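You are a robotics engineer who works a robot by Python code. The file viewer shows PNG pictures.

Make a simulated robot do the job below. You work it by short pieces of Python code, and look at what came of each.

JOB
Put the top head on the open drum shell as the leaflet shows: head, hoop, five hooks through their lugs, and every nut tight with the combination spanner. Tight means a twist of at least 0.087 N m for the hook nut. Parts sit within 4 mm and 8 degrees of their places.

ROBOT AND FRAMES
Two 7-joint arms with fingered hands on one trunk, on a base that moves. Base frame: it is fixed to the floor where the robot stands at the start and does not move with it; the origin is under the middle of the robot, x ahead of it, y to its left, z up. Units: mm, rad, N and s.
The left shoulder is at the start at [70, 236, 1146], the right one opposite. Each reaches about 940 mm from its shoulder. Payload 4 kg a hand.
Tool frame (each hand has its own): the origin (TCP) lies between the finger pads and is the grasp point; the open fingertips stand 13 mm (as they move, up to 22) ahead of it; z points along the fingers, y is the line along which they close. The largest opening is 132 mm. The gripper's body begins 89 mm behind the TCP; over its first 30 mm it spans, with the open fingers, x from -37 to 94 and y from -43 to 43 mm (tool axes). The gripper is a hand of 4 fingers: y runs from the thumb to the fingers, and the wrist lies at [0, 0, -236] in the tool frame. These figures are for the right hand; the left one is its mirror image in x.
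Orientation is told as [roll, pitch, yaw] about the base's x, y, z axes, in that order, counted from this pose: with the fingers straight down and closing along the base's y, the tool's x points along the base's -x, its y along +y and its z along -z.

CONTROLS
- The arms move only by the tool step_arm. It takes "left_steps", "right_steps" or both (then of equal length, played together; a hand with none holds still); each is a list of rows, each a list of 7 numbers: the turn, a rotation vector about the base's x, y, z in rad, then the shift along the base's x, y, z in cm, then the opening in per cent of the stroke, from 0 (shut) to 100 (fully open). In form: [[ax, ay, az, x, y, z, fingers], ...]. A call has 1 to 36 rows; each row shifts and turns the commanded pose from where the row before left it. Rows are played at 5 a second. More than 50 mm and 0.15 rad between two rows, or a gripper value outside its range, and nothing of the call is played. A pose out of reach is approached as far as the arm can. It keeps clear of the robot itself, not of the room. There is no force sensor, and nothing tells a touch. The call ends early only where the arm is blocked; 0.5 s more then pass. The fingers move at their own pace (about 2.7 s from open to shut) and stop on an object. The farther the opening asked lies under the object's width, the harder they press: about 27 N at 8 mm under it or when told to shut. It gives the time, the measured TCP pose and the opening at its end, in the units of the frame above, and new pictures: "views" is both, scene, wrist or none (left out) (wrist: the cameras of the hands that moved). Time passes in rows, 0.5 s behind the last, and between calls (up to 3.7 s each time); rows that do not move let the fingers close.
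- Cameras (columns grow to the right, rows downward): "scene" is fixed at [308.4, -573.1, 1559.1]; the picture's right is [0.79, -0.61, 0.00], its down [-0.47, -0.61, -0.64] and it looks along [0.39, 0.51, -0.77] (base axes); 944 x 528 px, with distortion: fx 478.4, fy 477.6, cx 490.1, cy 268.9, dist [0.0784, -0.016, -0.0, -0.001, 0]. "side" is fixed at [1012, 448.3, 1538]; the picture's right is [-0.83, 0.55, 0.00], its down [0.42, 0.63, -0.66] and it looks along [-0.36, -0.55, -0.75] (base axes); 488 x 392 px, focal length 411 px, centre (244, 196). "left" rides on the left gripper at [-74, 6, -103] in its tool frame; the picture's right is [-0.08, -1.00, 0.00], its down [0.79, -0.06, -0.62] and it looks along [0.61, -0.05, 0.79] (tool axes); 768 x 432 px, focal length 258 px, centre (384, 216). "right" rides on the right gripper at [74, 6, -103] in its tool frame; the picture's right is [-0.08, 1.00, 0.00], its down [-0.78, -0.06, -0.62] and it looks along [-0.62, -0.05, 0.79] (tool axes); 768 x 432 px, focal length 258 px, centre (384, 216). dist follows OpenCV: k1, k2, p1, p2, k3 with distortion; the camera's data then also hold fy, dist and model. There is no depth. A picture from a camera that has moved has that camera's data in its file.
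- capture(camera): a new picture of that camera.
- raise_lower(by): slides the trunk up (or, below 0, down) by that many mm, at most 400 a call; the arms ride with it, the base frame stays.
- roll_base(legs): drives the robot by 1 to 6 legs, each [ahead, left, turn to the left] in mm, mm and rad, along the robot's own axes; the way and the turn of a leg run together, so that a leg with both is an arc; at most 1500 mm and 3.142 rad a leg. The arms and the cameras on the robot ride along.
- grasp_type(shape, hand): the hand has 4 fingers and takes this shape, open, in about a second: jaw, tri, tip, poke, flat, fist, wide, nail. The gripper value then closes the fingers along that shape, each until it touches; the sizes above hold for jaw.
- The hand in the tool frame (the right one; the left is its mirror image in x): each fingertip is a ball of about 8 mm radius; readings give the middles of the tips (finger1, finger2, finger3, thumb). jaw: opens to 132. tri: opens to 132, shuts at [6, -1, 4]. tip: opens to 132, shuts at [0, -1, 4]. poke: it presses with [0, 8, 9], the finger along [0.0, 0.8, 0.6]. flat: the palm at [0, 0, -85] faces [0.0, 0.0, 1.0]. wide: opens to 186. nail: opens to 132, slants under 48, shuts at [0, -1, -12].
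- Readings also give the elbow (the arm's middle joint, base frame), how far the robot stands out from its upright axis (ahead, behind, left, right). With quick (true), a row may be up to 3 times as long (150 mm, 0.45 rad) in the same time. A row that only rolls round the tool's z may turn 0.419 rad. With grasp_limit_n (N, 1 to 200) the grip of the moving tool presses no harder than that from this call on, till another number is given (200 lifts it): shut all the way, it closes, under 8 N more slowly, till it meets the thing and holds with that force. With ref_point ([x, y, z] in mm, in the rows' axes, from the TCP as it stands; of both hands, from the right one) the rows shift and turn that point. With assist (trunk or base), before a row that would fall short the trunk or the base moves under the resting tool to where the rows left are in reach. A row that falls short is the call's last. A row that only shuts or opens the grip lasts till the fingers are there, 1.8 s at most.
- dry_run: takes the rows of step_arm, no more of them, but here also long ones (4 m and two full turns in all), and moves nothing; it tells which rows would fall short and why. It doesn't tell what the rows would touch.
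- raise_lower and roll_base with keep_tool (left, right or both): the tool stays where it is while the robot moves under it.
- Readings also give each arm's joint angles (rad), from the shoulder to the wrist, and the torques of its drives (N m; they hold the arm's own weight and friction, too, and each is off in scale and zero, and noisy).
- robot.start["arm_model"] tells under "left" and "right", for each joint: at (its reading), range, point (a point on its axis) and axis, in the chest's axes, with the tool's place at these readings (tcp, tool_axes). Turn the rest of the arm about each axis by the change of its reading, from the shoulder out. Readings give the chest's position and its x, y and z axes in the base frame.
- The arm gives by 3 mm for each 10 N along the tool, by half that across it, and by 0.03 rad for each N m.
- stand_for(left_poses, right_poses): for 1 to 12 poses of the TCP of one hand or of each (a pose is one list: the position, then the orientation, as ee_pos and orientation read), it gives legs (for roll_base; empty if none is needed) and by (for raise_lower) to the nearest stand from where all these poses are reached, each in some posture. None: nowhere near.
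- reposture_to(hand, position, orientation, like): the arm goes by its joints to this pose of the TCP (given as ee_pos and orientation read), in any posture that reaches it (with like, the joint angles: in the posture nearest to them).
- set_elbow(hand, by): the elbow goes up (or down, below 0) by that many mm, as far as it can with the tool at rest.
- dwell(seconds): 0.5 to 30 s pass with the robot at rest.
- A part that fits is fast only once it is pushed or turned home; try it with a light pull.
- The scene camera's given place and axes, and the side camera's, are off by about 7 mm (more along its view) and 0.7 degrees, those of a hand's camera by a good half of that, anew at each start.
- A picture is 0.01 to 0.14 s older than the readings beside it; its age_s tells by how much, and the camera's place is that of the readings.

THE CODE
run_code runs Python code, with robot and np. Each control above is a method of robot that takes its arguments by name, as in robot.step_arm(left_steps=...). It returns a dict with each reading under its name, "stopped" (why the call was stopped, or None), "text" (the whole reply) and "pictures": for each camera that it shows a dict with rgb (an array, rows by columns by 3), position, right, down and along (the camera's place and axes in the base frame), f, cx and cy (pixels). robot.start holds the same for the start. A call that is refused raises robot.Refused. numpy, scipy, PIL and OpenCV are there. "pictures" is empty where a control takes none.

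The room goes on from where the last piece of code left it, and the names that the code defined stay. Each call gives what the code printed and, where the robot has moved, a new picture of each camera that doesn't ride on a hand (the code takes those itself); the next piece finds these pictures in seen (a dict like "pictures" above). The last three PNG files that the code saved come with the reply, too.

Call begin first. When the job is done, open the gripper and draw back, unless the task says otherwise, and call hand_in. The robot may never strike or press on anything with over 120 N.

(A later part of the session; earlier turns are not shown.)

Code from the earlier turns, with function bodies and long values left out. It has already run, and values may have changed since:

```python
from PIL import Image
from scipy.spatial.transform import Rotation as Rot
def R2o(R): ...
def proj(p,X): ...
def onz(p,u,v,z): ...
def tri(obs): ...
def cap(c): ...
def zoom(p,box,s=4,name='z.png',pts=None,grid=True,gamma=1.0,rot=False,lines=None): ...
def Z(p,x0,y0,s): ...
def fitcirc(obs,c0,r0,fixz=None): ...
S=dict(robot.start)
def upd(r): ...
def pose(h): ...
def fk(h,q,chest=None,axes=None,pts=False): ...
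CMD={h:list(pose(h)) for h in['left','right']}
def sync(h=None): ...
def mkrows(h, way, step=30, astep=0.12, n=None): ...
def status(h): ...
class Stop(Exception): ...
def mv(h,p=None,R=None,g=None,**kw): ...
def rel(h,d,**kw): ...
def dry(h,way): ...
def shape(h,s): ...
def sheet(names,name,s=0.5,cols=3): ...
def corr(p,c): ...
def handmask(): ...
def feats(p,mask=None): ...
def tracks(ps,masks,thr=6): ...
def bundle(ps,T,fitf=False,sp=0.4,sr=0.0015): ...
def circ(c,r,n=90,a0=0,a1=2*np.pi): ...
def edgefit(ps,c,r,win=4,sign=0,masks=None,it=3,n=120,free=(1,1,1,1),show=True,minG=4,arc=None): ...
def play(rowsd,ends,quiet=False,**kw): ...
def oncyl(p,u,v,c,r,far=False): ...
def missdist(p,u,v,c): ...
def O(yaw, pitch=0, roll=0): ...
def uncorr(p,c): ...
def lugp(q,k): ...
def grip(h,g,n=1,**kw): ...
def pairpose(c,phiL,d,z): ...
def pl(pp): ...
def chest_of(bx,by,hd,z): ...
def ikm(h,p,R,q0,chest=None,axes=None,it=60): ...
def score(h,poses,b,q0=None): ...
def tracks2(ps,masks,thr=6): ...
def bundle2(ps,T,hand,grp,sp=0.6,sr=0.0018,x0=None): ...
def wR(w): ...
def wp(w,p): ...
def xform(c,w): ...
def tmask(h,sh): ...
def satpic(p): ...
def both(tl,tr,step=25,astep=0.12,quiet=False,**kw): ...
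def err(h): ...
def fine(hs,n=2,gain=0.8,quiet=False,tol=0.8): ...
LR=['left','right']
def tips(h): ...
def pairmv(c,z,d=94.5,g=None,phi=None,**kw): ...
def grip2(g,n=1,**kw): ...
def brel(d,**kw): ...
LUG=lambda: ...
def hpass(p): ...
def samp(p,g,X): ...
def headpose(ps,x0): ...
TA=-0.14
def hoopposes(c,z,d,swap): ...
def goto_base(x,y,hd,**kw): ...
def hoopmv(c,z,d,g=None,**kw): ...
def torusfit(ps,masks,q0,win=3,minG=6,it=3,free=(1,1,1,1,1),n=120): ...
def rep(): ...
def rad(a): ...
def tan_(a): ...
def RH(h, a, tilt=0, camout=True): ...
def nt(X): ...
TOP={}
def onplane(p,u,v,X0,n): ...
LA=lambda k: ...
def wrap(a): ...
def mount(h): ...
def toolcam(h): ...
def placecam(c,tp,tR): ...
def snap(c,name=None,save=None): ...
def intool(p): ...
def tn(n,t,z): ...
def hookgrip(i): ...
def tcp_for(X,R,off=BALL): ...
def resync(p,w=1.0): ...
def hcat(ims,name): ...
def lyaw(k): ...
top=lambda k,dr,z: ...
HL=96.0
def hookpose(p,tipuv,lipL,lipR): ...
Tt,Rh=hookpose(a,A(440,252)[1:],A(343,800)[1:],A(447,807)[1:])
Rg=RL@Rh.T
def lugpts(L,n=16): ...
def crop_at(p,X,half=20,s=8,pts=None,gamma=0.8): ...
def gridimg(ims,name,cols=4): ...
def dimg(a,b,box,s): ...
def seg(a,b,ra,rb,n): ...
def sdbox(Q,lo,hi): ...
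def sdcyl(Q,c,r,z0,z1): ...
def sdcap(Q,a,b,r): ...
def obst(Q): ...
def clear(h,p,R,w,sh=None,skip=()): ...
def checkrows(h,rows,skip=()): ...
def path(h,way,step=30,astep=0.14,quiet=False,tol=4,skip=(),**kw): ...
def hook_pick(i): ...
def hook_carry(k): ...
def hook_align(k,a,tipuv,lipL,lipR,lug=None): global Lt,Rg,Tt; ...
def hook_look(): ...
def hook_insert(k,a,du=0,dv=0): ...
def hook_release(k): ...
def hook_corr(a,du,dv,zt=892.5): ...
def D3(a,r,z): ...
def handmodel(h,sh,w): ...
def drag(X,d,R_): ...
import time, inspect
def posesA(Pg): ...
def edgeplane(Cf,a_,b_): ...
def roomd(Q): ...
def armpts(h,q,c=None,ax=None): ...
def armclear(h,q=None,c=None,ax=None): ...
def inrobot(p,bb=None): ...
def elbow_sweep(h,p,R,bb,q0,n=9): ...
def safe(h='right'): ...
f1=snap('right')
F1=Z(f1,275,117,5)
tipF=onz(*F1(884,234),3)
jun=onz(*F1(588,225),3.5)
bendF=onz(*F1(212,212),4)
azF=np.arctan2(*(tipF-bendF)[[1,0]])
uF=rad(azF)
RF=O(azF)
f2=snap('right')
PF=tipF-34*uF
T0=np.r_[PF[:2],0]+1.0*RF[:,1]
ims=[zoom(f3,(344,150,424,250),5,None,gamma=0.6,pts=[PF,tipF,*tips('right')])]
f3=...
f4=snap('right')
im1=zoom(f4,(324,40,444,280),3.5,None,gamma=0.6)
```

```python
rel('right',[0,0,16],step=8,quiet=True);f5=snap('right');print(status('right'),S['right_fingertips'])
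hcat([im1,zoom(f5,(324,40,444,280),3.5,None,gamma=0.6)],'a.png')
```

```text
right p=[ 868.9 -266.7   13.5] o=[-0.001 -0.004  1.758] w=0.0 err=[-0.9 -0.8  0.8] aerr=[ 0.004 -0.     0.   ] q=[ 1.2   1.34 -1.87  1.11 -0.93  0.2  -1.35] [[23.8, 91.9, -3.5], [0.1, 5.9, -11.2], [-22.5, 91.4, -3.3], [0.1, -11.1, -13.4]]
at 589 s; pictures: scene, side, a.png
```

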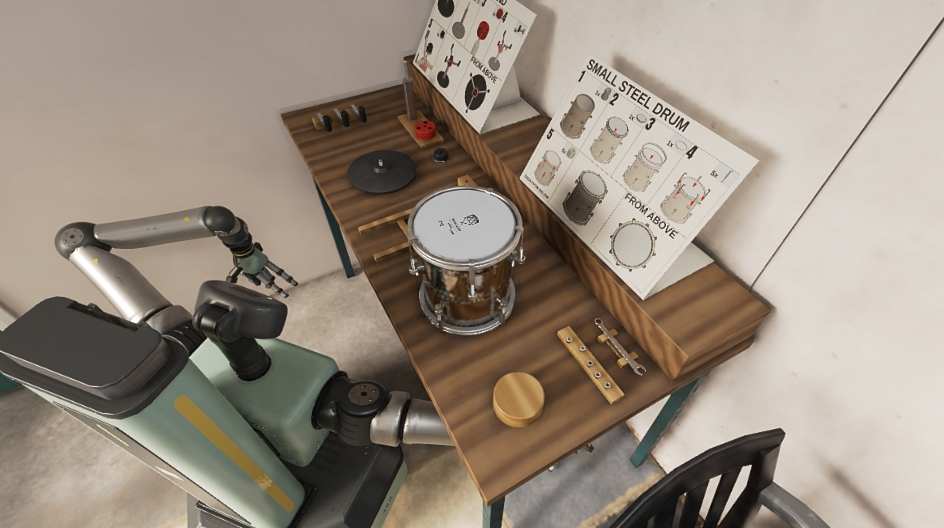

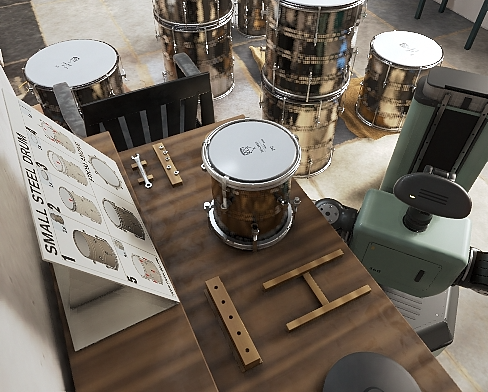

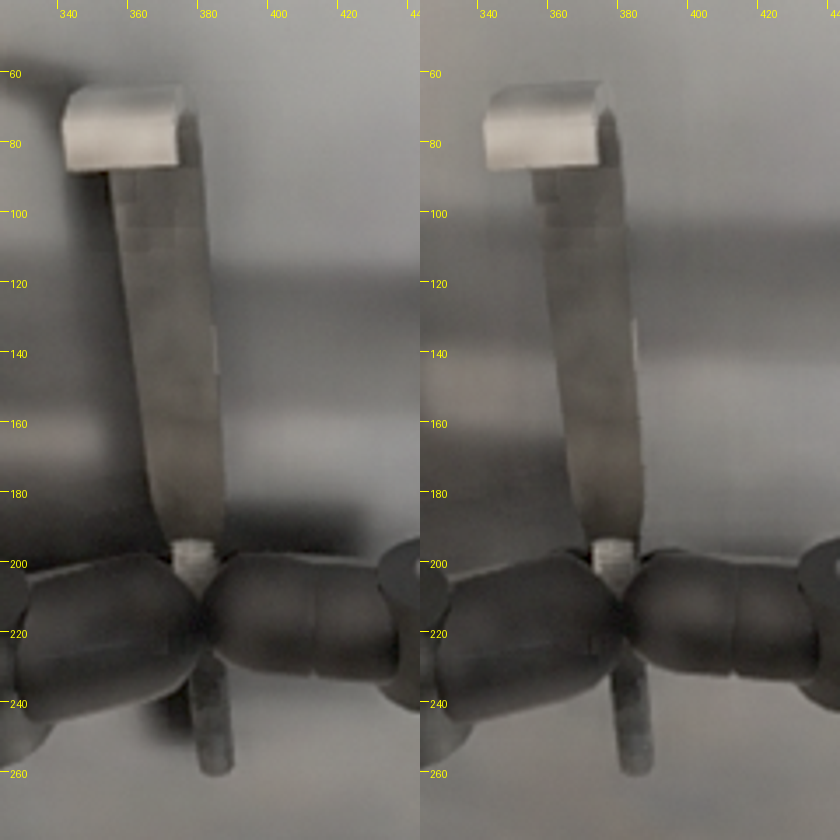

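```python
def held():
    a=snap('right');return zoom(a,(324,40,444,280),2.5,None,gamma=0.6)
ims=[held()]
rel('right',[0,0,40],step=8,quiet=True)
for p_ in[(865,-140,70),(862,0,80),(862,129,89)]:
    mv('right',np.array(p_,float),O(1.76),step=20,quiet=True);safe()
ims.append(held())
goto_base(-80,145,0.55);safe();ims.append(held())
hcat(ims,'a.png')
for hd in(0.3,0.1,-0.05):
    c,ax=chest_of(-80,145,hd,S['chest position'][2]);print(hd,np.round(fk('right',S['right_joint angles'],c,ax)[0]),armclear('right',None,c,ax))
print(status('right'))
```

```text
elbow [639.1, -271.1, 502.2] (72, 'legF', 5) chest 537.0
elbow [685.3, -196.2, 492.9] (73, 'apron', 2) chest 537.8
elbow [712.9, -96.6, 485.8] (76, 'apron', 2) chest 537.8
base None [-75.7, 144.2, 0.559] [[67.1, 635.3, 365.1], [594.8, 168.0, 87.8]]
elbow [448.6, -62.3, 484.5] (118, 'apron', 6) chest 538.7
0.3 [582.  -7.  93.] (106, 'legF', 6)
0.1 [ 539. -135.   93.] (85, 'legF', 9)
-0.05 [ 490. -224.   93.] (46, 'legF', 11)
right p=[594.8 168.   87.8] o=[-0.001 -0.002  1.76 ] w=0.0 err=[0. 0. 0.] aerr=[0. 0. 0.] q=[ 1.38  0.77 -1.69  1.29 -1.29 -0.06 -0.68]
at 598 s; pictures: scene, side, a.png
```

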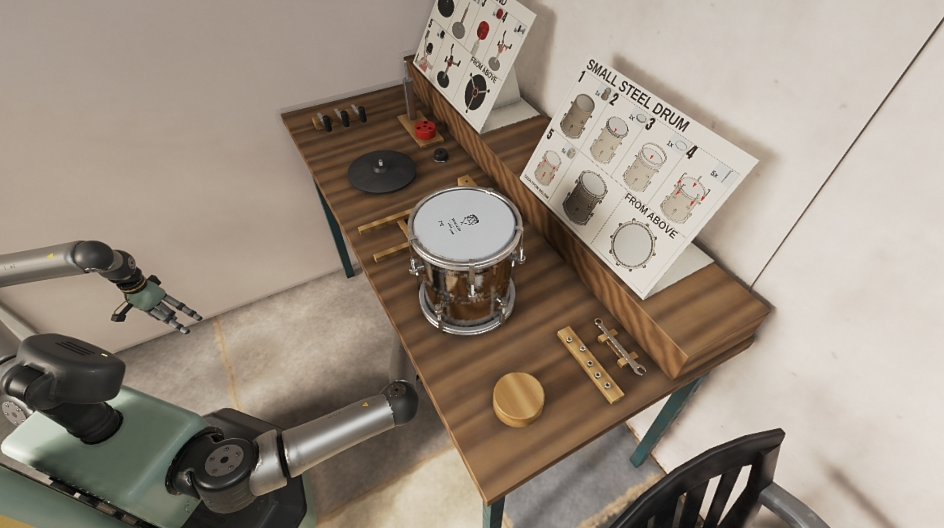

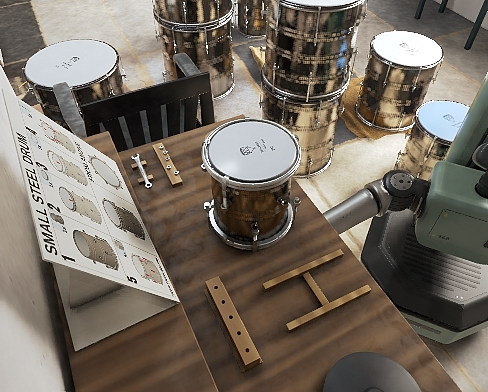

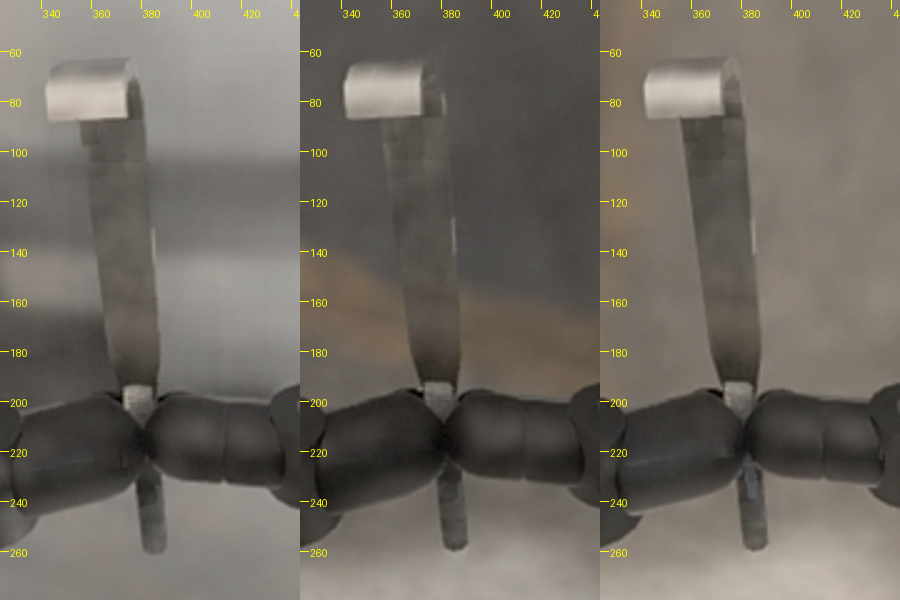

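```python
goto_base(-76,144,0.1);safe()
y0=R2o(CMD['right'][1])[2];print(y0)
path('right',[(np.array([440,-130,160.]),None),(np.array([370,-110,260.]),None)],step=20);safe()
c=np.array(S['chest position']);cl=[armclear('right',None,c+[0,0,dz],None) for dz in range(0,700,50)];print(min(cl))
if min(cl)[0]>35:
    r=upd(robot.raise_lower(by=350));sync();print(r['stopped'])
    r=upd(robot.raise_lower(by=330));sync();print(r['stopped'],S['chest position'],status('right'),status('left'))
hcat([ims[-1],held()],'a.png')
def RHz(h,phi,tilt):
    # hand pointing along azimuth phi, camera up, tilt from vertical
    return RH(h,phi+np.pi,tilt,camout=False)
HOLE=lambda i:tn(815,192+36*(i-1),779)
for i,ph in[(3,-25),(2,-25),(3,-35),(4,-20)]:
    R=RHz('right',TA+np.radians(ph),1.48);Tt_=np.array([-34,-2.7,-4.5]);p=HOLE(i)-[0,0,10]-R@Tt_
    print(i,ph,np.round(p),clear('right',p,R,0),clear('right',p,R,16),[score('right',[(p,R)],bb,np.array([1.0,0.8,-1.8,1.5,0.5,-0.3,-2.]))[0] for bb in[(50,400,0,1050),(100,450,-0.2,1050),(0,450,-0.2,1100),(50,500,-0.3,1000),(100,350,0.2,1100)]])
```

```text
base None [-74.5, 141.3, 0.102] [[266.7, 523.0, 365.5], [536.7, -129.1, 89.2]]
elbow [303.6, -275.4, 483.9] (91, 'legF', 9) chest 537.1
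1.3080000000000003
right p=[ 372.2 -110.4  259.2] o=[-0.002 -0.006  1.308] w=0.0 err=[ 2.2 -0.4 -0.8] aerr=[-0.    -0.001 -0.   ] q=[ 2.11  1.05 -2.1   2.21 -1.36  0.17 -0.09]
elbow [222.2, -347.9, 623.0] (109, 'apron', 13) chest 536.7
(55, 'slab', 25)
None
None [-75.7, 144.5, 1215.1] right p=[ 370.5 -110.1  939.3] o=[-0.001 -0.005  1.308] w=0.0 err=[0. 0. 0.] aerr=[0. 0. 0.] q=[ 2.11  1.05 -2.1   2.22 -1.37  0.17 -0.09] left p=[ 267.3  523.2 1043.6] o=[ 0.003  0.003 -2.984] w=18.7 err=[0. 0. 0.] aerr=[0. 0. 0.] q=[ 2.7   1.1  -2.4   2.29 -1.45  0.47  1.07]
3 -25 [849. 141. 802.] (-20.7, 'box', 'hrest') (-20.7, 'box', 'hrest') [(np.float64(0.51), 7), (np.float64(0.49), 7), (np.float64(0.41), 2), (np.float64(0.5), 7), (np.float64(0.27), 6)]
2 -25 [844. 106. 802.] (-20.7, 'box', 'hrest') (-20.7, 'box', 'hrest') [(np.float64(0.51), 7), (np.float64(0.48), 3), (np.float64(0.46), 7), (np.float64(0.49), 7), (np.float64(0.29), 6)]
3 -35 [848. 141. 802.] (-5.7, 'box', 'hrest') (-5.7, 'box', 'hrest') [(np.float64(0.4), 6), (np.float64(0.44), 6), (-1, 4), (np.float64(0.49), 2), (np.float64(0.15), 6)]
4 -20 [854. 177. 802.] (-7.6, 'sparetip', 'rack') (-4.1, 'box', 'hrest') [(np.float64(0.5), 7), (np.float64(0.49), 3), (np.float64(0.39), 2), (np.float64(0.49), 7), (np.float64(0.31), 6)]
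at 612 s; pictures: scene, side, a.png
```

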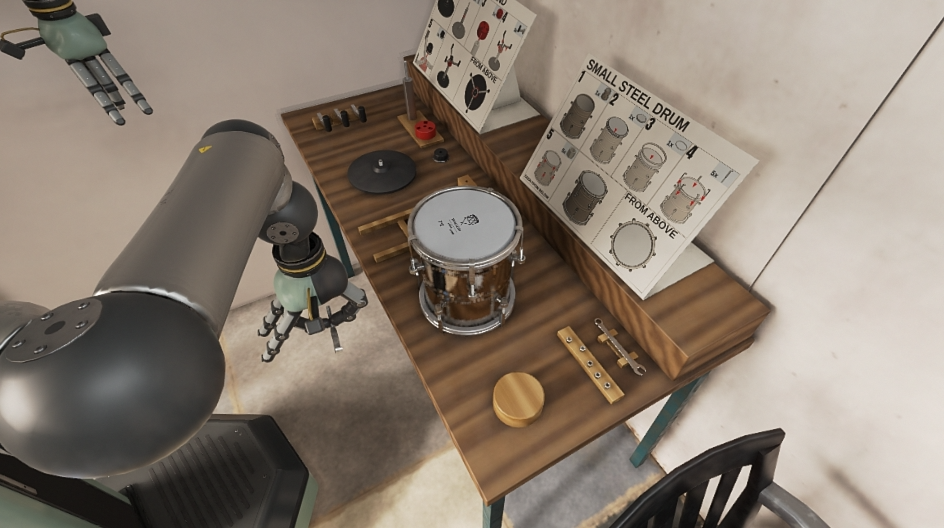

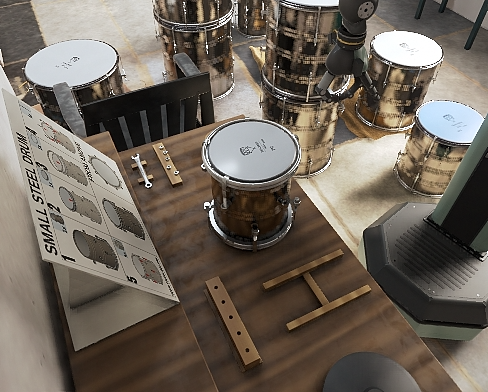

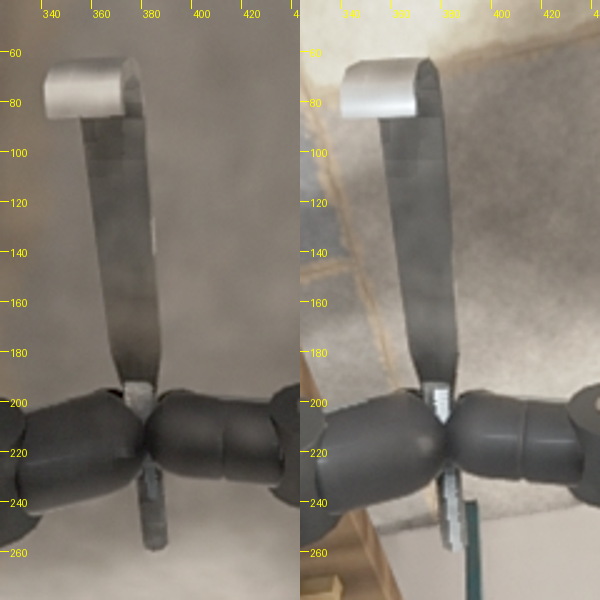

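```python
Tt_=np.array([-34,-2.7,-4.5])
for i in range(1,6):
    out=[]
    for ph in range(-60,41,10):
        R=RHz('right',TA+np.radians(ph),1.46);p=HOLE(i)-[0,0,8]-R@Tt_
        c_=clear('right',p,R,6);out.append(f"{ph}:{c_[0]}{c_[1][:3]}/{c_[2][:5]}")
    print(i,' '.join(out))
```

```text
1 -60:-5.8box/hrest -50:-15.8box/hrest -40:-15.8box/hrest -30:-15.8box/hrest -20:-15.8box/hrest -10:-15.8box/hrest 0:2.0box/table 10:-11.2bod/low3 20:-42.4wri/low4 30:-70.8bod/shell 40:-110.1bod/shell
2 -60:-0.4pal/rack -50:-10.4box/hrest -40:-15.8box/hrest -30:-15.8box/hrest -20:-15.8box/hrest -10:-15.8box/hrest 0:-15.8box/hrest 10:-7.6box/hrest 20:-18.4wri/low4 30:-47.0wri/low4 40:-85.7wri/shell
3 -60:-0.4pal/rack -50:0.3wri/other -40:0.3wri/other -30:-13.1box/hrest -20:-15.8box/hrest -10:-15.8box/hrest 0:-15.8box/hrest 10:-15.8box/hrest 20:-15.3box/hrest 30:-26.2wri/low4 40:-63.0wri/shell
4 -60:-2.8bod/other -50:-3.6bod/other -40:-1.6bod/other -30:1.2wri/other -20:-5.9spa/rack -10:-15.8box/hrest 0:-15.8box/hrest 10:-15.8box/hrest 20:-15.8box/hrest 30:-15.8box/hrest 40:-32.6wri/shell
5 -60:-12.8box/other -50:-22.2box/other -40:-20.6box/other -30:-8.5box/other -20:-5.9spa/rack -10:-5.9spa/rack 0:-14.2box/hrest 10:-15.8box/hrest 20:-15.8box/hrest 30:-15.8box/hrest 40:-15.8box/hrest
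at 612 s; pictures: none, as the robot has not moved
```

```python
def hh_clear(pl,Rl,wl,pr,Rr,wr,shl=None,shr=None):
    Sl,Nl=handmodel('left',shl or S['left_shape'],wl);Sr,Nr=handmodel('right',shr or S['right_shape'],wr)
    Ql=pl+Sl[:,:3]@Rl.T;Qr=pr+Sr[:,:3]@Rr.T;D=np.linalg.norm(Ql[:,None]-Qr[None],axis=2)-Sl[:,3][:,None]-Sr[:,3][None]
    i,j=np.unravel_index(D.argmin(),D.shape);return round(float(D[i,j]),1),str(Nl[i]),str(Nr[j])
qr0=np.array([1.0,0.8,-1.8,1.5,0.5,-0.3,-2.])
for X,ph in[((660,190,855),20),((660,190,855),40),((700,170,855),10)]:
    Rr=RHz('right',np.radians(ph),1.57);pr=np.array(X,float)-Rr@[0,-1,-4.5];Rl=O(np.radians(ph));pl=np.array(X)+[0,0,62]
    print(X,ph,clear('right',pr,Rr,0),clear('left',pl,Rl,16),hh_clear(pl,Rl,16,pr,Rr,0))
    for bb in[(50,150,0,1200),(100,150,0,1200),(100,100,0.2,1200),(50,200,0,1150),(100,200,0,1250),(150,150,0.3,1250)]:
        print('  ',bb,[(float(m),j) for m,j in score('right',[(pr,Rr)],bb,qr0)+score('left',[(pl,Rl),(top(4,0,980),O(lyaw(4))),(top(4,13,1082),O(lyaw(4)))],bb)])
```

```text
(660, 190, 855) 20 (22.7, 'box', 'hrest') (97.2, 'thumb', 'hoop') (40.7, 'thumbtip', 'findist')
   (50, 150, 0, 1200) [(-0.77, 7), (0.34, 3), (0.07, 2), (0.05, 2)]
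   (100, 150, 0, 1200) [(-1.11, 7), (0.37, 3), (0.18, 2), (0.18, 2)]
   (100, 100, 0.2, 1200) [(-1.34, 7), (0.37, 2), (0.03, 2), (0.04, 2)]
   (50, 200, 0, 1150) [(-0.89, 7), (0.32, 2), (-0.11, 2), (-0.08, 2)]
   (100, 200, 0, 1250) [(-0.96, 7), (0.39, 3), (0.02, 2), (0.04, 2)]
   (150, 150, 0.3, 1250) [(-1.38, 7), (0.2, 2), (-0.17, 2), (-0.11, 2)]
(660, 190, 855) 40 (35.9, 'box', 'table') (106.5, 'thumb', 'hoop') (40.7, 'thumbtip', 'findist')
   (50, 150, 0, 1200) [(-0.43, 7), (0.34, 3), (0.07, 2), (0.05, 2)]
   (100, 150, 0, 1200) [(-0.65, 7), (0.37, 3), (0.18, 2), (0.18, 2)]
   (100, 100, 0.2, 1200) [(-0.84, 7), (0.37, 2), (0.03, 2), (0.04, 2)]
   (50, 200, 0, 1150) [(-0.48, 7), (0.32, 2), (-0.11, 2), (-0.08, 2)]
   (100, 200, 0, 1250) [(-0.6, 7), (0.39, 3), (0.02, 2), (0.04, 2)]
   (150, 150, 0.3, 1250) [(-1.01, 7), (0.2, 2), (-0.17, 2), (-0.11, 2)]
(700, 170, 855) 10 (18.1, 'box', 'hrest') (81.4, 'thumb', 'hoop') (40.7, 'thumbtip', 'findist')
   (50, 150, 0, 1200) [(-0.57, 7), (0.3, 3), (0.07, 2), (0.05, 2)]
   (100, 150, 0, 1200) [(-1.16, 7), (0.35, 3), (0.18, 2), (0.18, 2)]
   (100, 100, 0.2, 1200) [(-1.4, 7), (0.24, 2), (0.03, 2), (0.04, 2)]
   (50, 200, 0, 1150) [(-0.89, 7), (0.15, 2), (-0.11, 2), (-0.08, 2)]
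   (100, 200, 0, 1250) [(-0.97, 7), (0.3, 2), (0.02, 2), (0.04, 2)]
   (150, 150, 0.3, 1250) [(-1.43, 7), (0.07, 2), (-0.17, 2), (-0.11, 2)]
at 612 s; pictures: none, as the robot has not moved
```

```python
def HO(X,ph,tilt):
    Rr=RHz('right',np.radians(ph),tilt);pr=np.array(X,float)-Rr@[0,-1,-4.5]
    zl=-Rr[:,0];xl=-Rr[:,2];Rl=np.c_[xl,np.cross(zl,xl),zl];pl=np.array(X)-62*zl
    return pr,Rr,pl,Rl
res=[]
for bb in[(100,150,0,1250),(150,100,0,1280),(100,250,-0.2,1250),(0,200,-0.1,1200),(50,350,-0.3,1250)]:
  for X in[(660,220,860),(600,220,860)]:
    for ph in(-30,0,30,60,90):
      for tilt in(1.0,1.3,1.57):
        pr,Rr,pl,Rl=HO(X,ph,tilt)
        cl=min(clear('right',pr,Rr,0)[0],clear('left',pl,Rl,16)[0])
        if cl<15:continue
        ml=score('left',[(pl,Rl)],bb)[0]
        if ml[0]<0.15:continue
        for q7 in(-2,2):
            mr=score('right',[(pr,Rr)],bb,np.array([1.4,0.8,-1.9,1.6,-0.3,-0.3,q7]))[0]
            res.append((min(float(mr[0]),float(ml[0])),bb,X,ph,tilt,q7,cl,mr[1],ml[1]))
res.sort(reverse=True)
for r_ in res[:20]:print(r_)
```

```text
(0.44, (150, 100, 0, 1280), (600, 220, 860), 60, 1.0, 2, 45.3, 7, 3)
(0.44, (100, 250, -0.2, 1250), (600, 220, 860), 60, 1.3, 2, 34.7, 7, 3)
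(0.44, (50, 350, -0.3, 1250), (600, 220, 860), 60, 1.3, 2, 34.7, 7, 3)
(0.43, (150, 100, 0, 1280), (600, 220, 860), 60, 1.3, 2, 34.7, 7, 3)
(0.43, (100, 150, 0, 1250), (600, 220, 860), 60, 1.3, 2, 34.7, 7, 3)
(0.42, (50, 350, -0.3, 1250), (600, 220, 860), 60, 1.0, 2, 45.3, 7, 3)
(0.41, (100, 250, -0.2, 1250), (600, 220, 860), 60, 1.57, 2, 35.5, 7, 5)
(0.41, (50, 350, -0.3, 1250), (600, 220, 860), 60, 1.57, 2, 35.5, 7, 3)
(0.4, (100, 250, -0.2, 1250), (600, 220, 860), 30, 1.3, 2, 69.8, 4, 3)
(0.4, (100, 150, 0, 1250), (600, 220, 860), 60, 1.57, 2, 35.5, 7, 3)
(0.39, (150, 100, 0, 1280), (600, 220, 860), 30, 1.3, 2, 69.8, 5, 3)
(0.39, (50, 350, -0.3, 1250), (600, 220, 860), 30, 1.3, 2, 69.8, 7, 3)
(0.38, (150, 100, 0, 1280), (600, 220, 860), 60, 1.57, 2, 35.5, 7, 3)
(0.38, (100, 250, -0.2, 1250), (600, 220, 860), 30, 1.57, 2, 52.6, 5, 3)
(0.38, (100, 250, -0.2, 1250), (600, 220, 860), 30, 1.0, 2, 70.6, 7, 3)
(0.38, (100, 250, -0.2, 1250), (600, 220, 860), 0, 1.57, 2, 67.0, 5, 3)
(0.38, (100, 150, 0, 1250), (600, 220, 860), 30, 1.57, 2, 52.6, 5, 3)
(0.38, (100, 150, 0, 1250), (600, 220, 860), 30, 1.3, 2, 69.8, 5, 3)
(0.38, (0, 200, -0.1, 1200), (600, 220, 860), 60, 1.3, 2, 34.7, 7, 3)
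(0.37, (150, 100, 0, 1280), (660, 220, 860), 30, 1.57, 2, 24.2, 5, 3)
at 612 s; pictures: none, as the robot has not moved
```

```python
XH=np.array([625,215,860.]);prH,RrH,plH,RlH=HO(XH,45,1.57)
print(clear('right',prH,RrH,0),clear('left',plH,RlH,16),score('left',[(plH,RlH)],(150,100,0,1280)),score('right',[(prH,RrH)],(150,100,0,1280),np.array([1.4,0.8,-1.9,1.6,-0.3,-0.3,2])))
r=upd(robot.raise_lower(by=65));sync()
way=[(np.array([390,40,950.]),O(0.2)),(np.array([385,200,900.]),O(-0.9))]
print(dry('right',way)[:300])
path('right',way,step=20,astep=0.1)
print(hh_clear(*pose('left'),18,*pose('right'),0))
hcat([ims[-1],held()],'a.png')
c,ax=chest_of(150,100,0,S['chest position'][2])
for h in LR:
    t,Rt=fk(h,S[h+'_joint angles'],c,ax);print(h,t,clear(h,t,Rt,S[h+'_grip_width']))
```

```text
(34.7, 'box', 'hrest') (131.6, 'thumb', 'hoop') [(np.float64(0.37), 3)] [(np.float64(0.59), 5)]
every row is in reach
right fingertips at the last pose, as now bent (base frame): [[440.0, 274.0, 903.0], [388.0, 204.0, 911.0], [469.0, 239.0, 903.0], [375.0, 194.0, 913.0]]
right p=[382.4 201.2 901.3] o=[-0.006 -0.005 -0.901] w=0.0 err=[-2.6  1.2  1.3] aerr=[-0.008  0.002 -0.001] q=[ 1.65  0.15 -1.89  1.7  -1.26  0.04  2.56]
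(162.2, 'sparetip', 'cam')
left [ 534.579  436.957 1112.93 ] (297.7, 'thumbtip', 'other')
right [616.091 103.66  904.865] (42.9, 'palm', 'hoop')
at 618 s; pictures: scene, side, a.png
```

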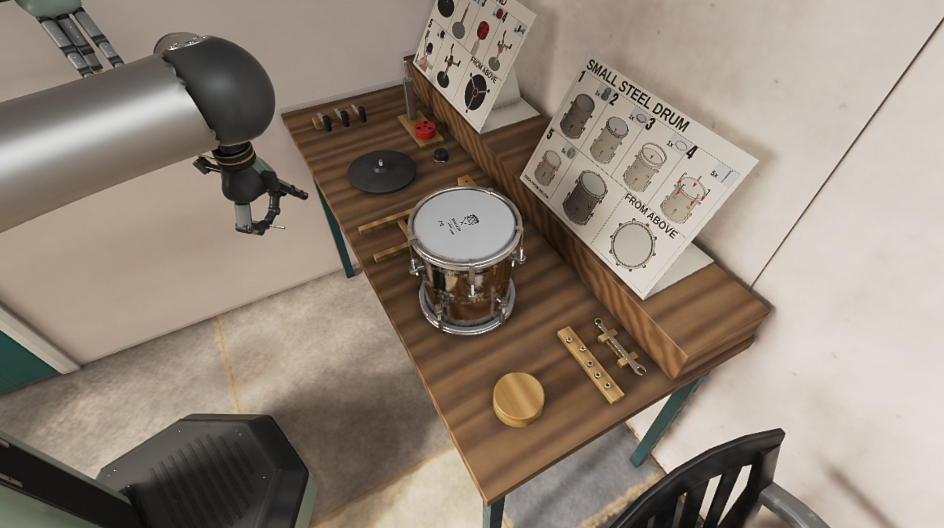

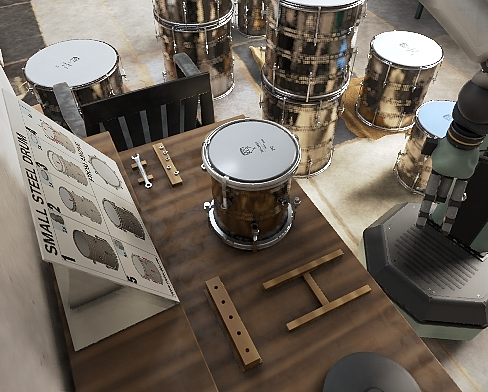

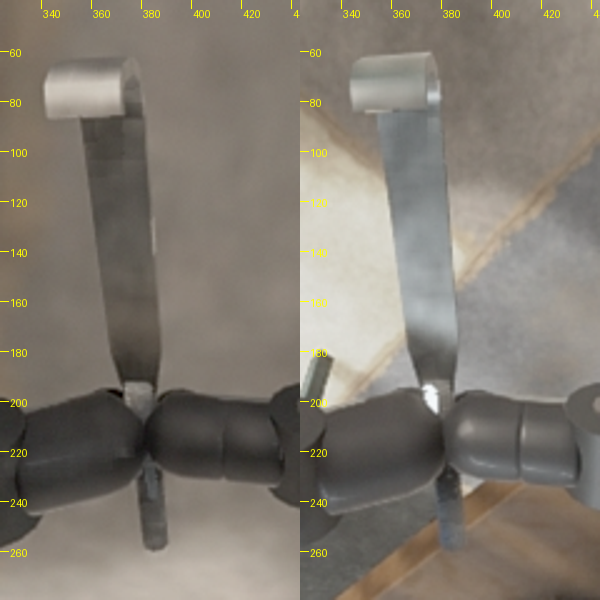

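```python
goto_base(150,144,0.1)
print(status('right'),clear('right',*pose('right'),0))
for bb in[(150,144,0.1,1280),(150,144,0,1280),(150,100,0,1280)]:print(score('left',[(plH,RlH)],bb),score('right',[(prH,RrH)],bb,np.array([1.4,0.8,-1.9,1.6,-0.3,-0.3,2])))
way=[(np.array([615,205,890.]),RHz('right',np.radians(110),0.35)),(np.array([620,210,875.]),RHz('right',np.radians(85),0.8)),(np.array([625,215,865.]),RHz('right',np.radians(60),1.25)),(prH,RrH)]
print([ (float(m),j) for m,j in score('right',[w[:2] for w in way],(150,144,0.1,1280),np.array(S['right_joint angles']))])
rows,e=mkrows('right',way,20,0.1);print(checkrows('right',rows))
print(dry('right',way)[:400])
```

```text
base None [140.7, 149.4, 0.104] [[491.5, 526.8, 1108.4], [604.9, 201.8, 899.4]]
right p=[604.9 201.8 899.4] o=[-0.006 -0.004 -0.902] w=0.0 err=[0. 0. 0.] aerr=[0. 0. 0.] q=[ 1.65  0.15 -1.89  1.7  -1.26  0.04  2.55] (119.1, 'sparetip', 'other')
[(np.float64(0.4), 3)] [(np.float64(0.52), 5)]
[(np.float64(0.39), 3)] [(np.float64(0.59), 5)]
[(np.float64(0.37), 3)] [(np.float64(0.59), 5)]
[(0.35, 7), (0.35, 7), (0.56, 4), (0.68, 5)]
(-10.4, 'wrist', 'hook0', 16)
every row is in reach
right fingertips at the last pose, as now bent (base frame): [[690.0, 150.0, 884.0], [624.0, 205.0, 861.0], [691.0, 150.0, 838.0], [612.0, 216.0, 861.0]]
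at 621 s; pictures: scene, side
```

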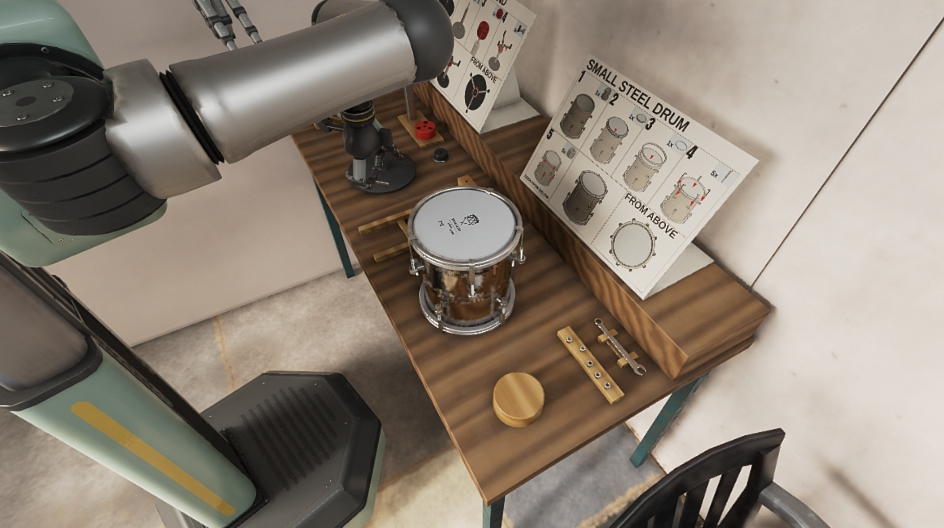

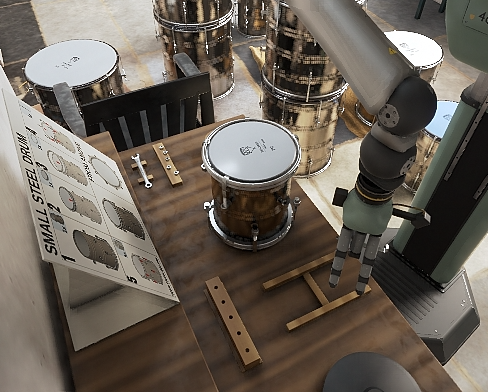

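```python
XH=np.array([615,245,860.]);prH,RrH,plH,RlH=HO(XH,40,1.57)
way=[(np.array([605,240,895.]),RHz('right',np.radians(110),0.35)),(np.array([605,245,890.]),RHz('right',np.radians(75),0.75)),(np.array([610,245,875.]),RHz('right',np.radians(48),1.15)),(prH,RrH)]
print([ (float(m),j) for m,j in score('right',[w[:2] for w in way],(141,149,0.104,1280),np.array(S['right_joint angles']))],score('left',[(plH,RlH)],(141,149,0.104,1280)))
rows,e=mkrows('right',way,20,0.1);ck=checkrows('right',rows);print(ck)
tx=dry('right',way);print(tx[:100])
if ck[0]>25 and tx.startswith('every'):
    path('right',way,step=20,astep=0.09)
    print(S['right_elbow'])
    g1=snap('right');hcat([ims[-1],held()],'a.png');Image.fromarray(g1['rgb']).save('b.png')
```

```text
[(0.31, 7), (0.22, 7), (0.46, 4), (0.73, 5)] [(np.float64(0.39), 3)]
(38.3, 'box', 'hrest', 24)
every row is in reach
right fingertips at the last pose, as now bent (base frame): [[674.0, 175.0, 8
right p=[617.8 248.3 860.7] o=[-0.818  1.563  3.015] w=0.0 err=[-1.3  1.2  0.7] aerr=[ 0.001  0.007 -0.007] q=[ 0.5   0.49 -1.79  1.68  1.06 -0.14  2.16]
[396.5, -201.3, 994.1]
at 627 s; pictures: scene, side, a.png, b.png
```

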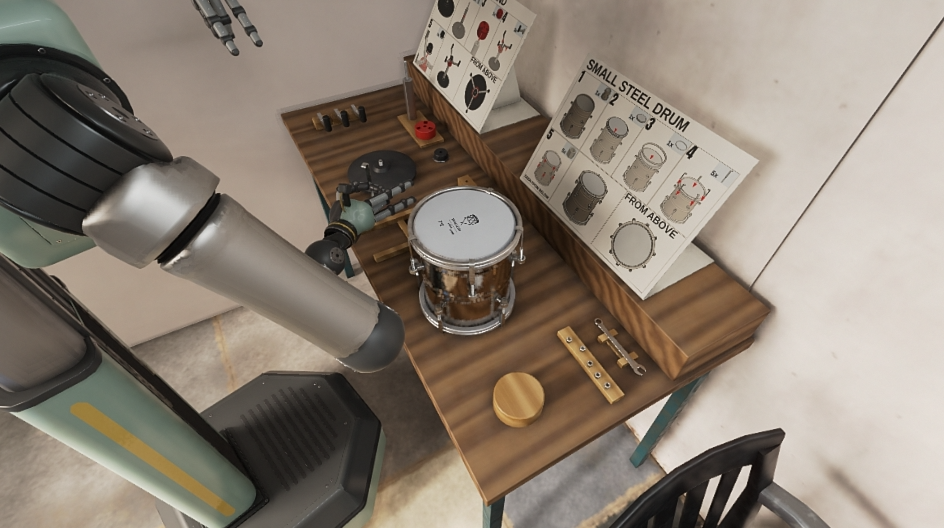

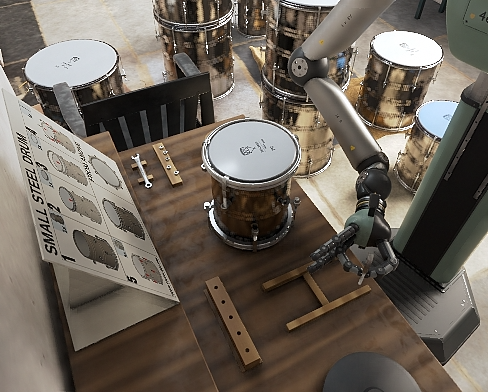

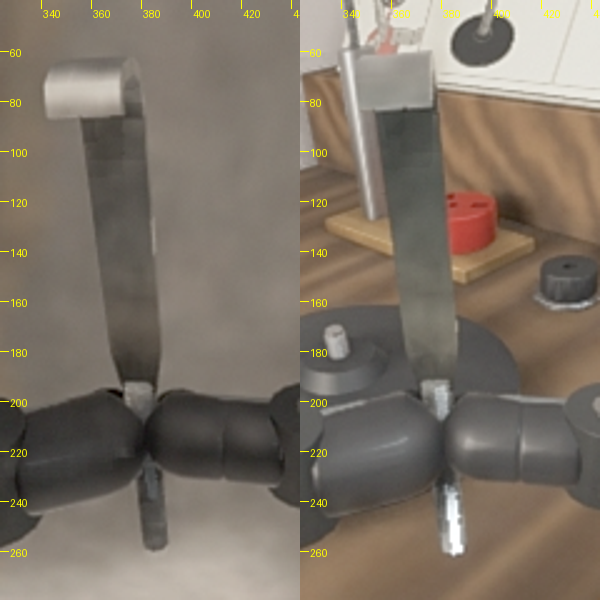

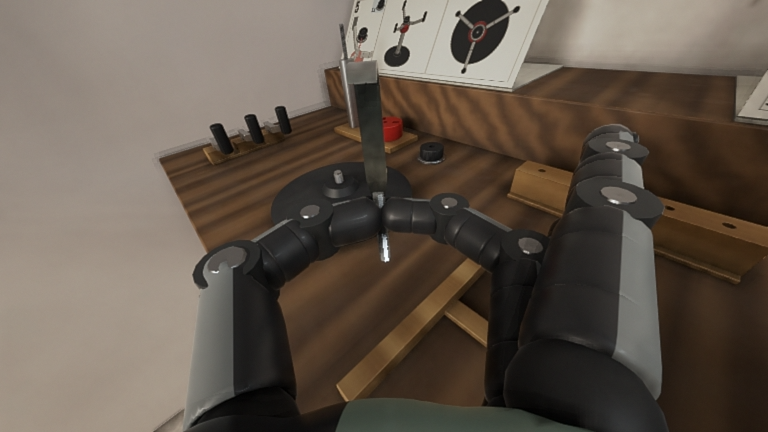

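```python
def pathL(way,**kw):
    rows,e=mkrows('left',way,kw.get('step',30),kw.get('astep',0.14));p,R=CMD['left'];p=p.copy();best=(1e9,)
    for r_ in rows:
        p=p+np.array(r_[3:6])*10;R=Rot.from_rotvec(r_[:3]).as_matrix()@R;best=min(best,hh_clear(p,R,r_[6]*1.32,*pose('right'),S['right_grip_width']))
    print('hand-hand',best)
    if best[0]<kw.pop('hh',10):raise Stop()
    return path('left',way,**kw)
pathL([(np.array([560,400,1060.]),O(2.3),14),(np.array([620,300,1000.]),O(1.3),14),(plH+[0,0,32],RlH,14)],step=30)
robot.dwell(seconds=0.5)
l1=snap('left');g1=snap('right');resync(l1);print(S['left_elbow'],S['right_elbow'])
hcat([zoom(l1,(354,90,434,220),6,None,gamma=0.8),zoom(g1,(324,0,404,130),6,None,gamma=0.8)],'a.png')
```

```text
hand-hand (66.6, 'thumbtip', 'sparedist')
left p=[614.9 242.5 955.3] o=[0.007 0.003 0.698] w=18.7 err=[-0.1 -2.5  1.3] aerr=[ 0.004  0.006 -0.   ] q=[ 2.05  0.18 -2.23  1.86 -0.91  0.3  -0.92]
[501.3, 456.9, 1424.5] [394.2, -203.9, 996.8]
at 632 s; pictures: scene, side, a.png
```

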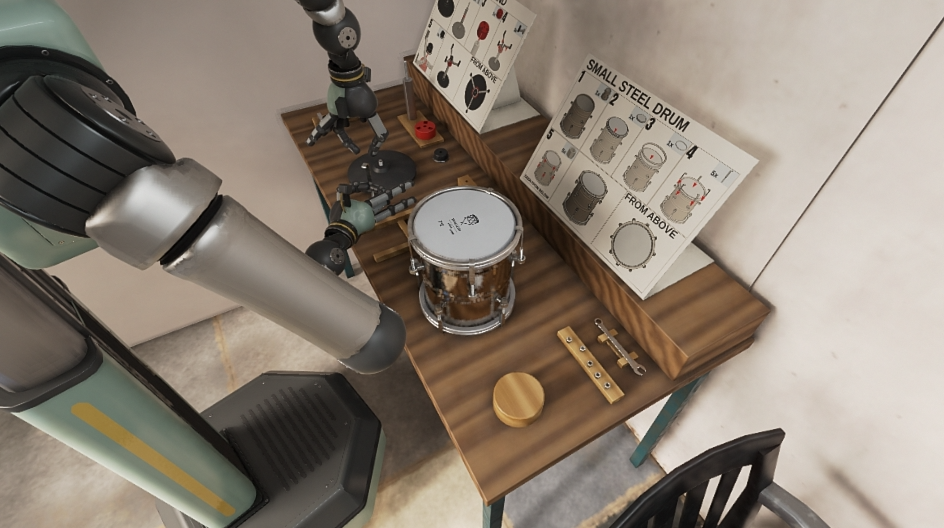

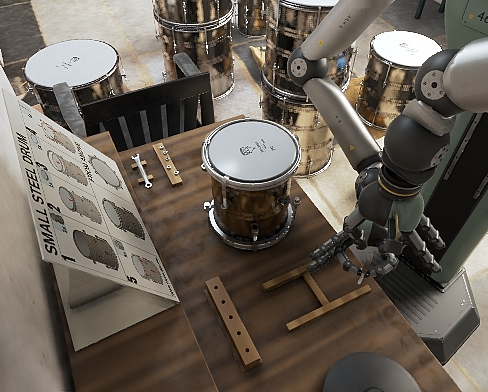

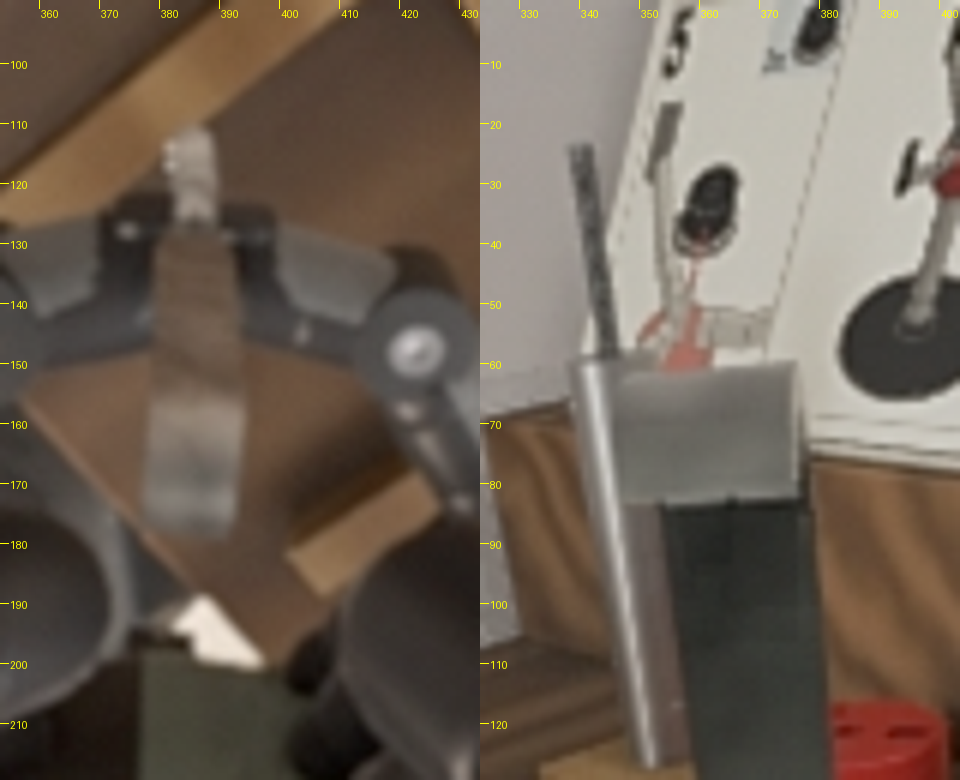

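```python
L1=Z(l1,354,90,6);G1=Z(g1,324,0,6)
tipW,e=tri([L1(190,138),(g1,385.3,259.5)]);print(tipW,e)
junW,e=tri([L1(198,228),(g1,377.7,191.5)]);print(junW,e,np.linalg.norm(junW-tipW))
gR=intool(g1)
for nm,uv in[('tip',(385.3,259.5)),('jun',(377.7,191.5))]:print(nm,onz(gR,*uv,-5.5),g1['tR'].T@((tipW if nm=='tip' else junW)-g1['tp']))
# strap edges near the top from the right picture; width gives depth
for zz in(-5,-7,-9):
    e1=onz(gR,*Z(g1,324,0,6)(184,520)[1:],zz);e2=onz(gR,*Z(g1,324,0,6)(332,520)[1:],zz);print(zz,(e1+e2)/2,np.linalg.norm(e1-e2))
for zz in(-17,-20,-23):
    e1=onz(gR,*Z(g1,324,0,6)(125,505)[1:],zz);e2=onz(gR,*Z(g1,324,0,6)(318,497)[1:],zz);print('lip',zz,(e1+e2)/2,np.linalg.norm(e1-e2),onz(gR,*Z(g1,324,0,6)(220,366)[1:],zz+5))
for zz in(916,919,922,925):
    l_=onz(*L1(142,533),zz);r_=onz(*L1(233,539),zz);print(zz,g1['tR'].T@((l_+r_)/2-g1['tp']),np.linalg.norm(l_-r_),np.degrees(np.arctan2(*(l_-r_)[[1,0]]))-90)
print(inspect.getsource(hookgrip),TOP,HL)
```

```text
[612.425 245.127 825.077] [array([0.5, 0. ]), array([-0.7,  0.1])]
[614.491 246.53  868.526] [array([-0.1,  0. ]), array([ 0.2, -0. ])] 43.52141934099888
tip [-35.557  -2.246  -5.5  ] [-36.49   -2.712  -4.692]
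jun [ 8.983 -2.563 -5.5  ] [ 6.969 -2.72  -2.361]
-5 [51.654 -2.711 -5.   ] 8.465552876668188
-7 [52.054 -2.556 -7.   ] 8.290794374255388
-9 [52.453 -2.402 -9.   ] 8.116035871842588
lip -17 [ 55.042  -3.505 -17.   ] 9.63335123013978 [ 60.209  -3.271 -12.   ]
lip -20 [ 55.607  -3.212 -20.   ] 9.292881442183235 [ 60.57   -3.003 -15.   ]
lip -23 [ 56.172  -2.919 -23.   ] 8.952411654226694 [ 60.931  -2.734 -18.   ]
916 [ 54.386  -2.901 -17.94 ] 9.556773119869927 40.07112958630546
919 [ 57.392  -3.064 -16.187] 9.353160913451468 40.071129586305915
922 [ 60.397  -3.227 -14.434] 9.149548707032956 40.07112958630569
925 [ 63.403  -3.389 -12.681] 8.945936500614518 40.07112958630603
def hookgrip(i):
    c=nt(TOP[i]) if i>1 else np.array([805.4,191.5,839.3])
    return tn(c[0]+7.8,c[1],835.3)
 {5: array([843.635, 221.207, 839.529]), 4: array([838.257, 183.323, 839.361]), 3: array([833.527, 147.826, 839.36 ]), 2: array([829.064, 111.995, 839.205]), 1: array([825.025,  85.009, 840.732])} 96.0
at 632 s; pictures: none, as the robot has not moved
```

```python
Rh0=Rg.T@O(lyaw(0));print('last good grasp: tip',Tt,'top',Tt-95.2*Rh0[:,2],np.degrees(Rot.from_matrix(Rh0).as_rotvec()))
lipc=(onz(*L1(142,533),919)+onz(*L1(233,539),919))/2
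ex=-rad(np.radians(40))
GsW=lipc-13.2*ex;print('strap top',GsW,'back by bend line',onz(*L1(196,395),914),'axis at 916',tipW+(junW-tipW)*(91/43.5))
PH=np.r_[GsW[:2],916.3]
GpH=tcp_for(PH,RlH)
pathL([(GpH+[0,0,8],RlH,13)],step=8,quiet=True);robot.dwell(seconds=0.5)
l2=snap('left');g2=snap('right');resync(l2,0.7);print(l2['tp']-GpH)
TL=l2['tp']+l2['tips']@l2['tR'].T
hcat([zoom(l2,(354,100,434,230),6,None,gamma=0.8,pts=[PH,TL[1],TL[3],lipc]),zoom(g2,(284,0,444,130),6,None,gamma=0.8,pts=[PH,TL[1],TL[3],lipc])],'a.png')
```

```text
last good grasp: tip [-3.914 -4.676 96.   ] top [-2.218  0.326  0.947] [ 2.981 -1.111  3.405]
strap top [614.067 246.344 919.   ] back by bend line [613.971 246.505 914.   ] axis at 916 [616.747 248.062 915.971]
hand-hand (46.5, 'fintip', 'thumbdist')
[ 0.151 -0.013  7.93 ]
at 634 s; pictures: scene, side, a.png
```

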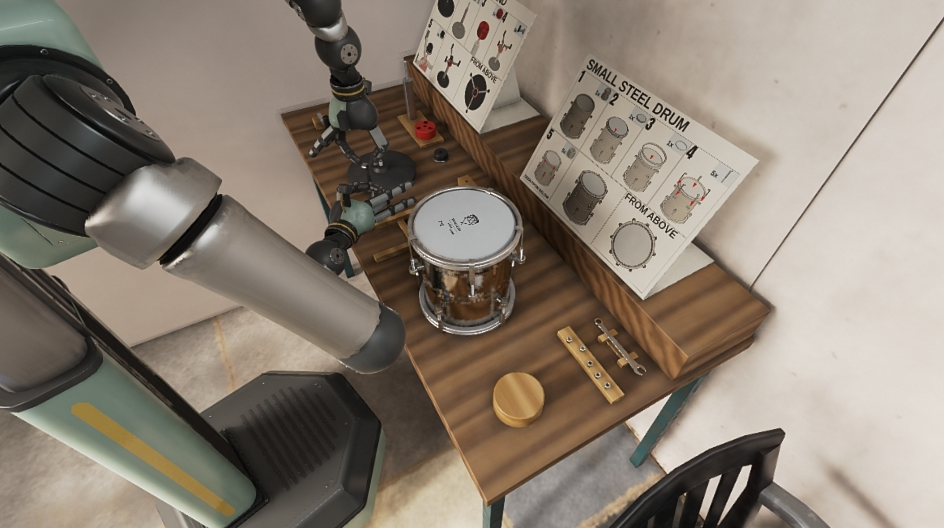

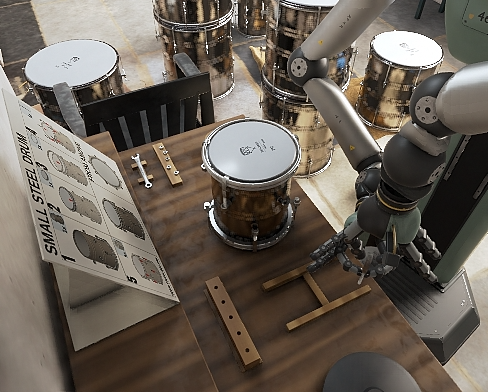

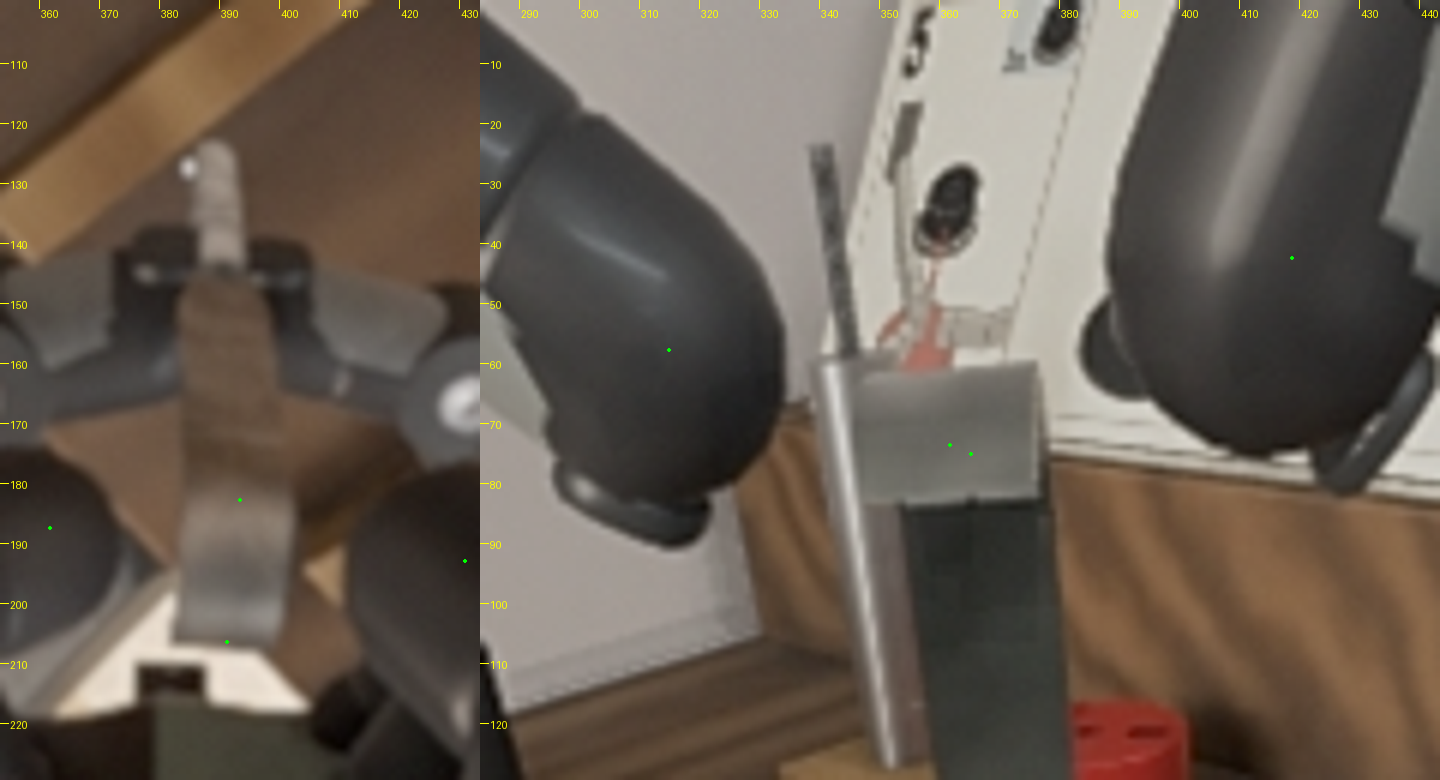

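```python
GpH=lipc-RlH@np.array([11.5,-0.6,1.2])
pathL([(GpH,RlH,12)],step=4,quiet=True);robot.dwell(seconds=0.5)
l3=snap('left');g3=snap('right');print(l3['tp']-GpH)
TL=l3['tp']+l3['tips']@l3['tR'].T
hcat([zoom(l3,(354,100,434,230),6,None,gamma=0.8,pts=[PH,TL[1],TL[3],lipc]),zoom(g3,(284,0,444,130),6,None,gamma=0.8,pts=[PH,TL[1],TL[3],lipc])],'a.png')
print(proj(intool(l3),np.array([[11,0.9,0.8]])))
```

```text
hand-hand (38.0, 'fintip', 'thumbdist')
[-0.01  -0.457  0.482]
[[388.875 213.024]]
at 636 s; pictures: scene, side, a.png
```

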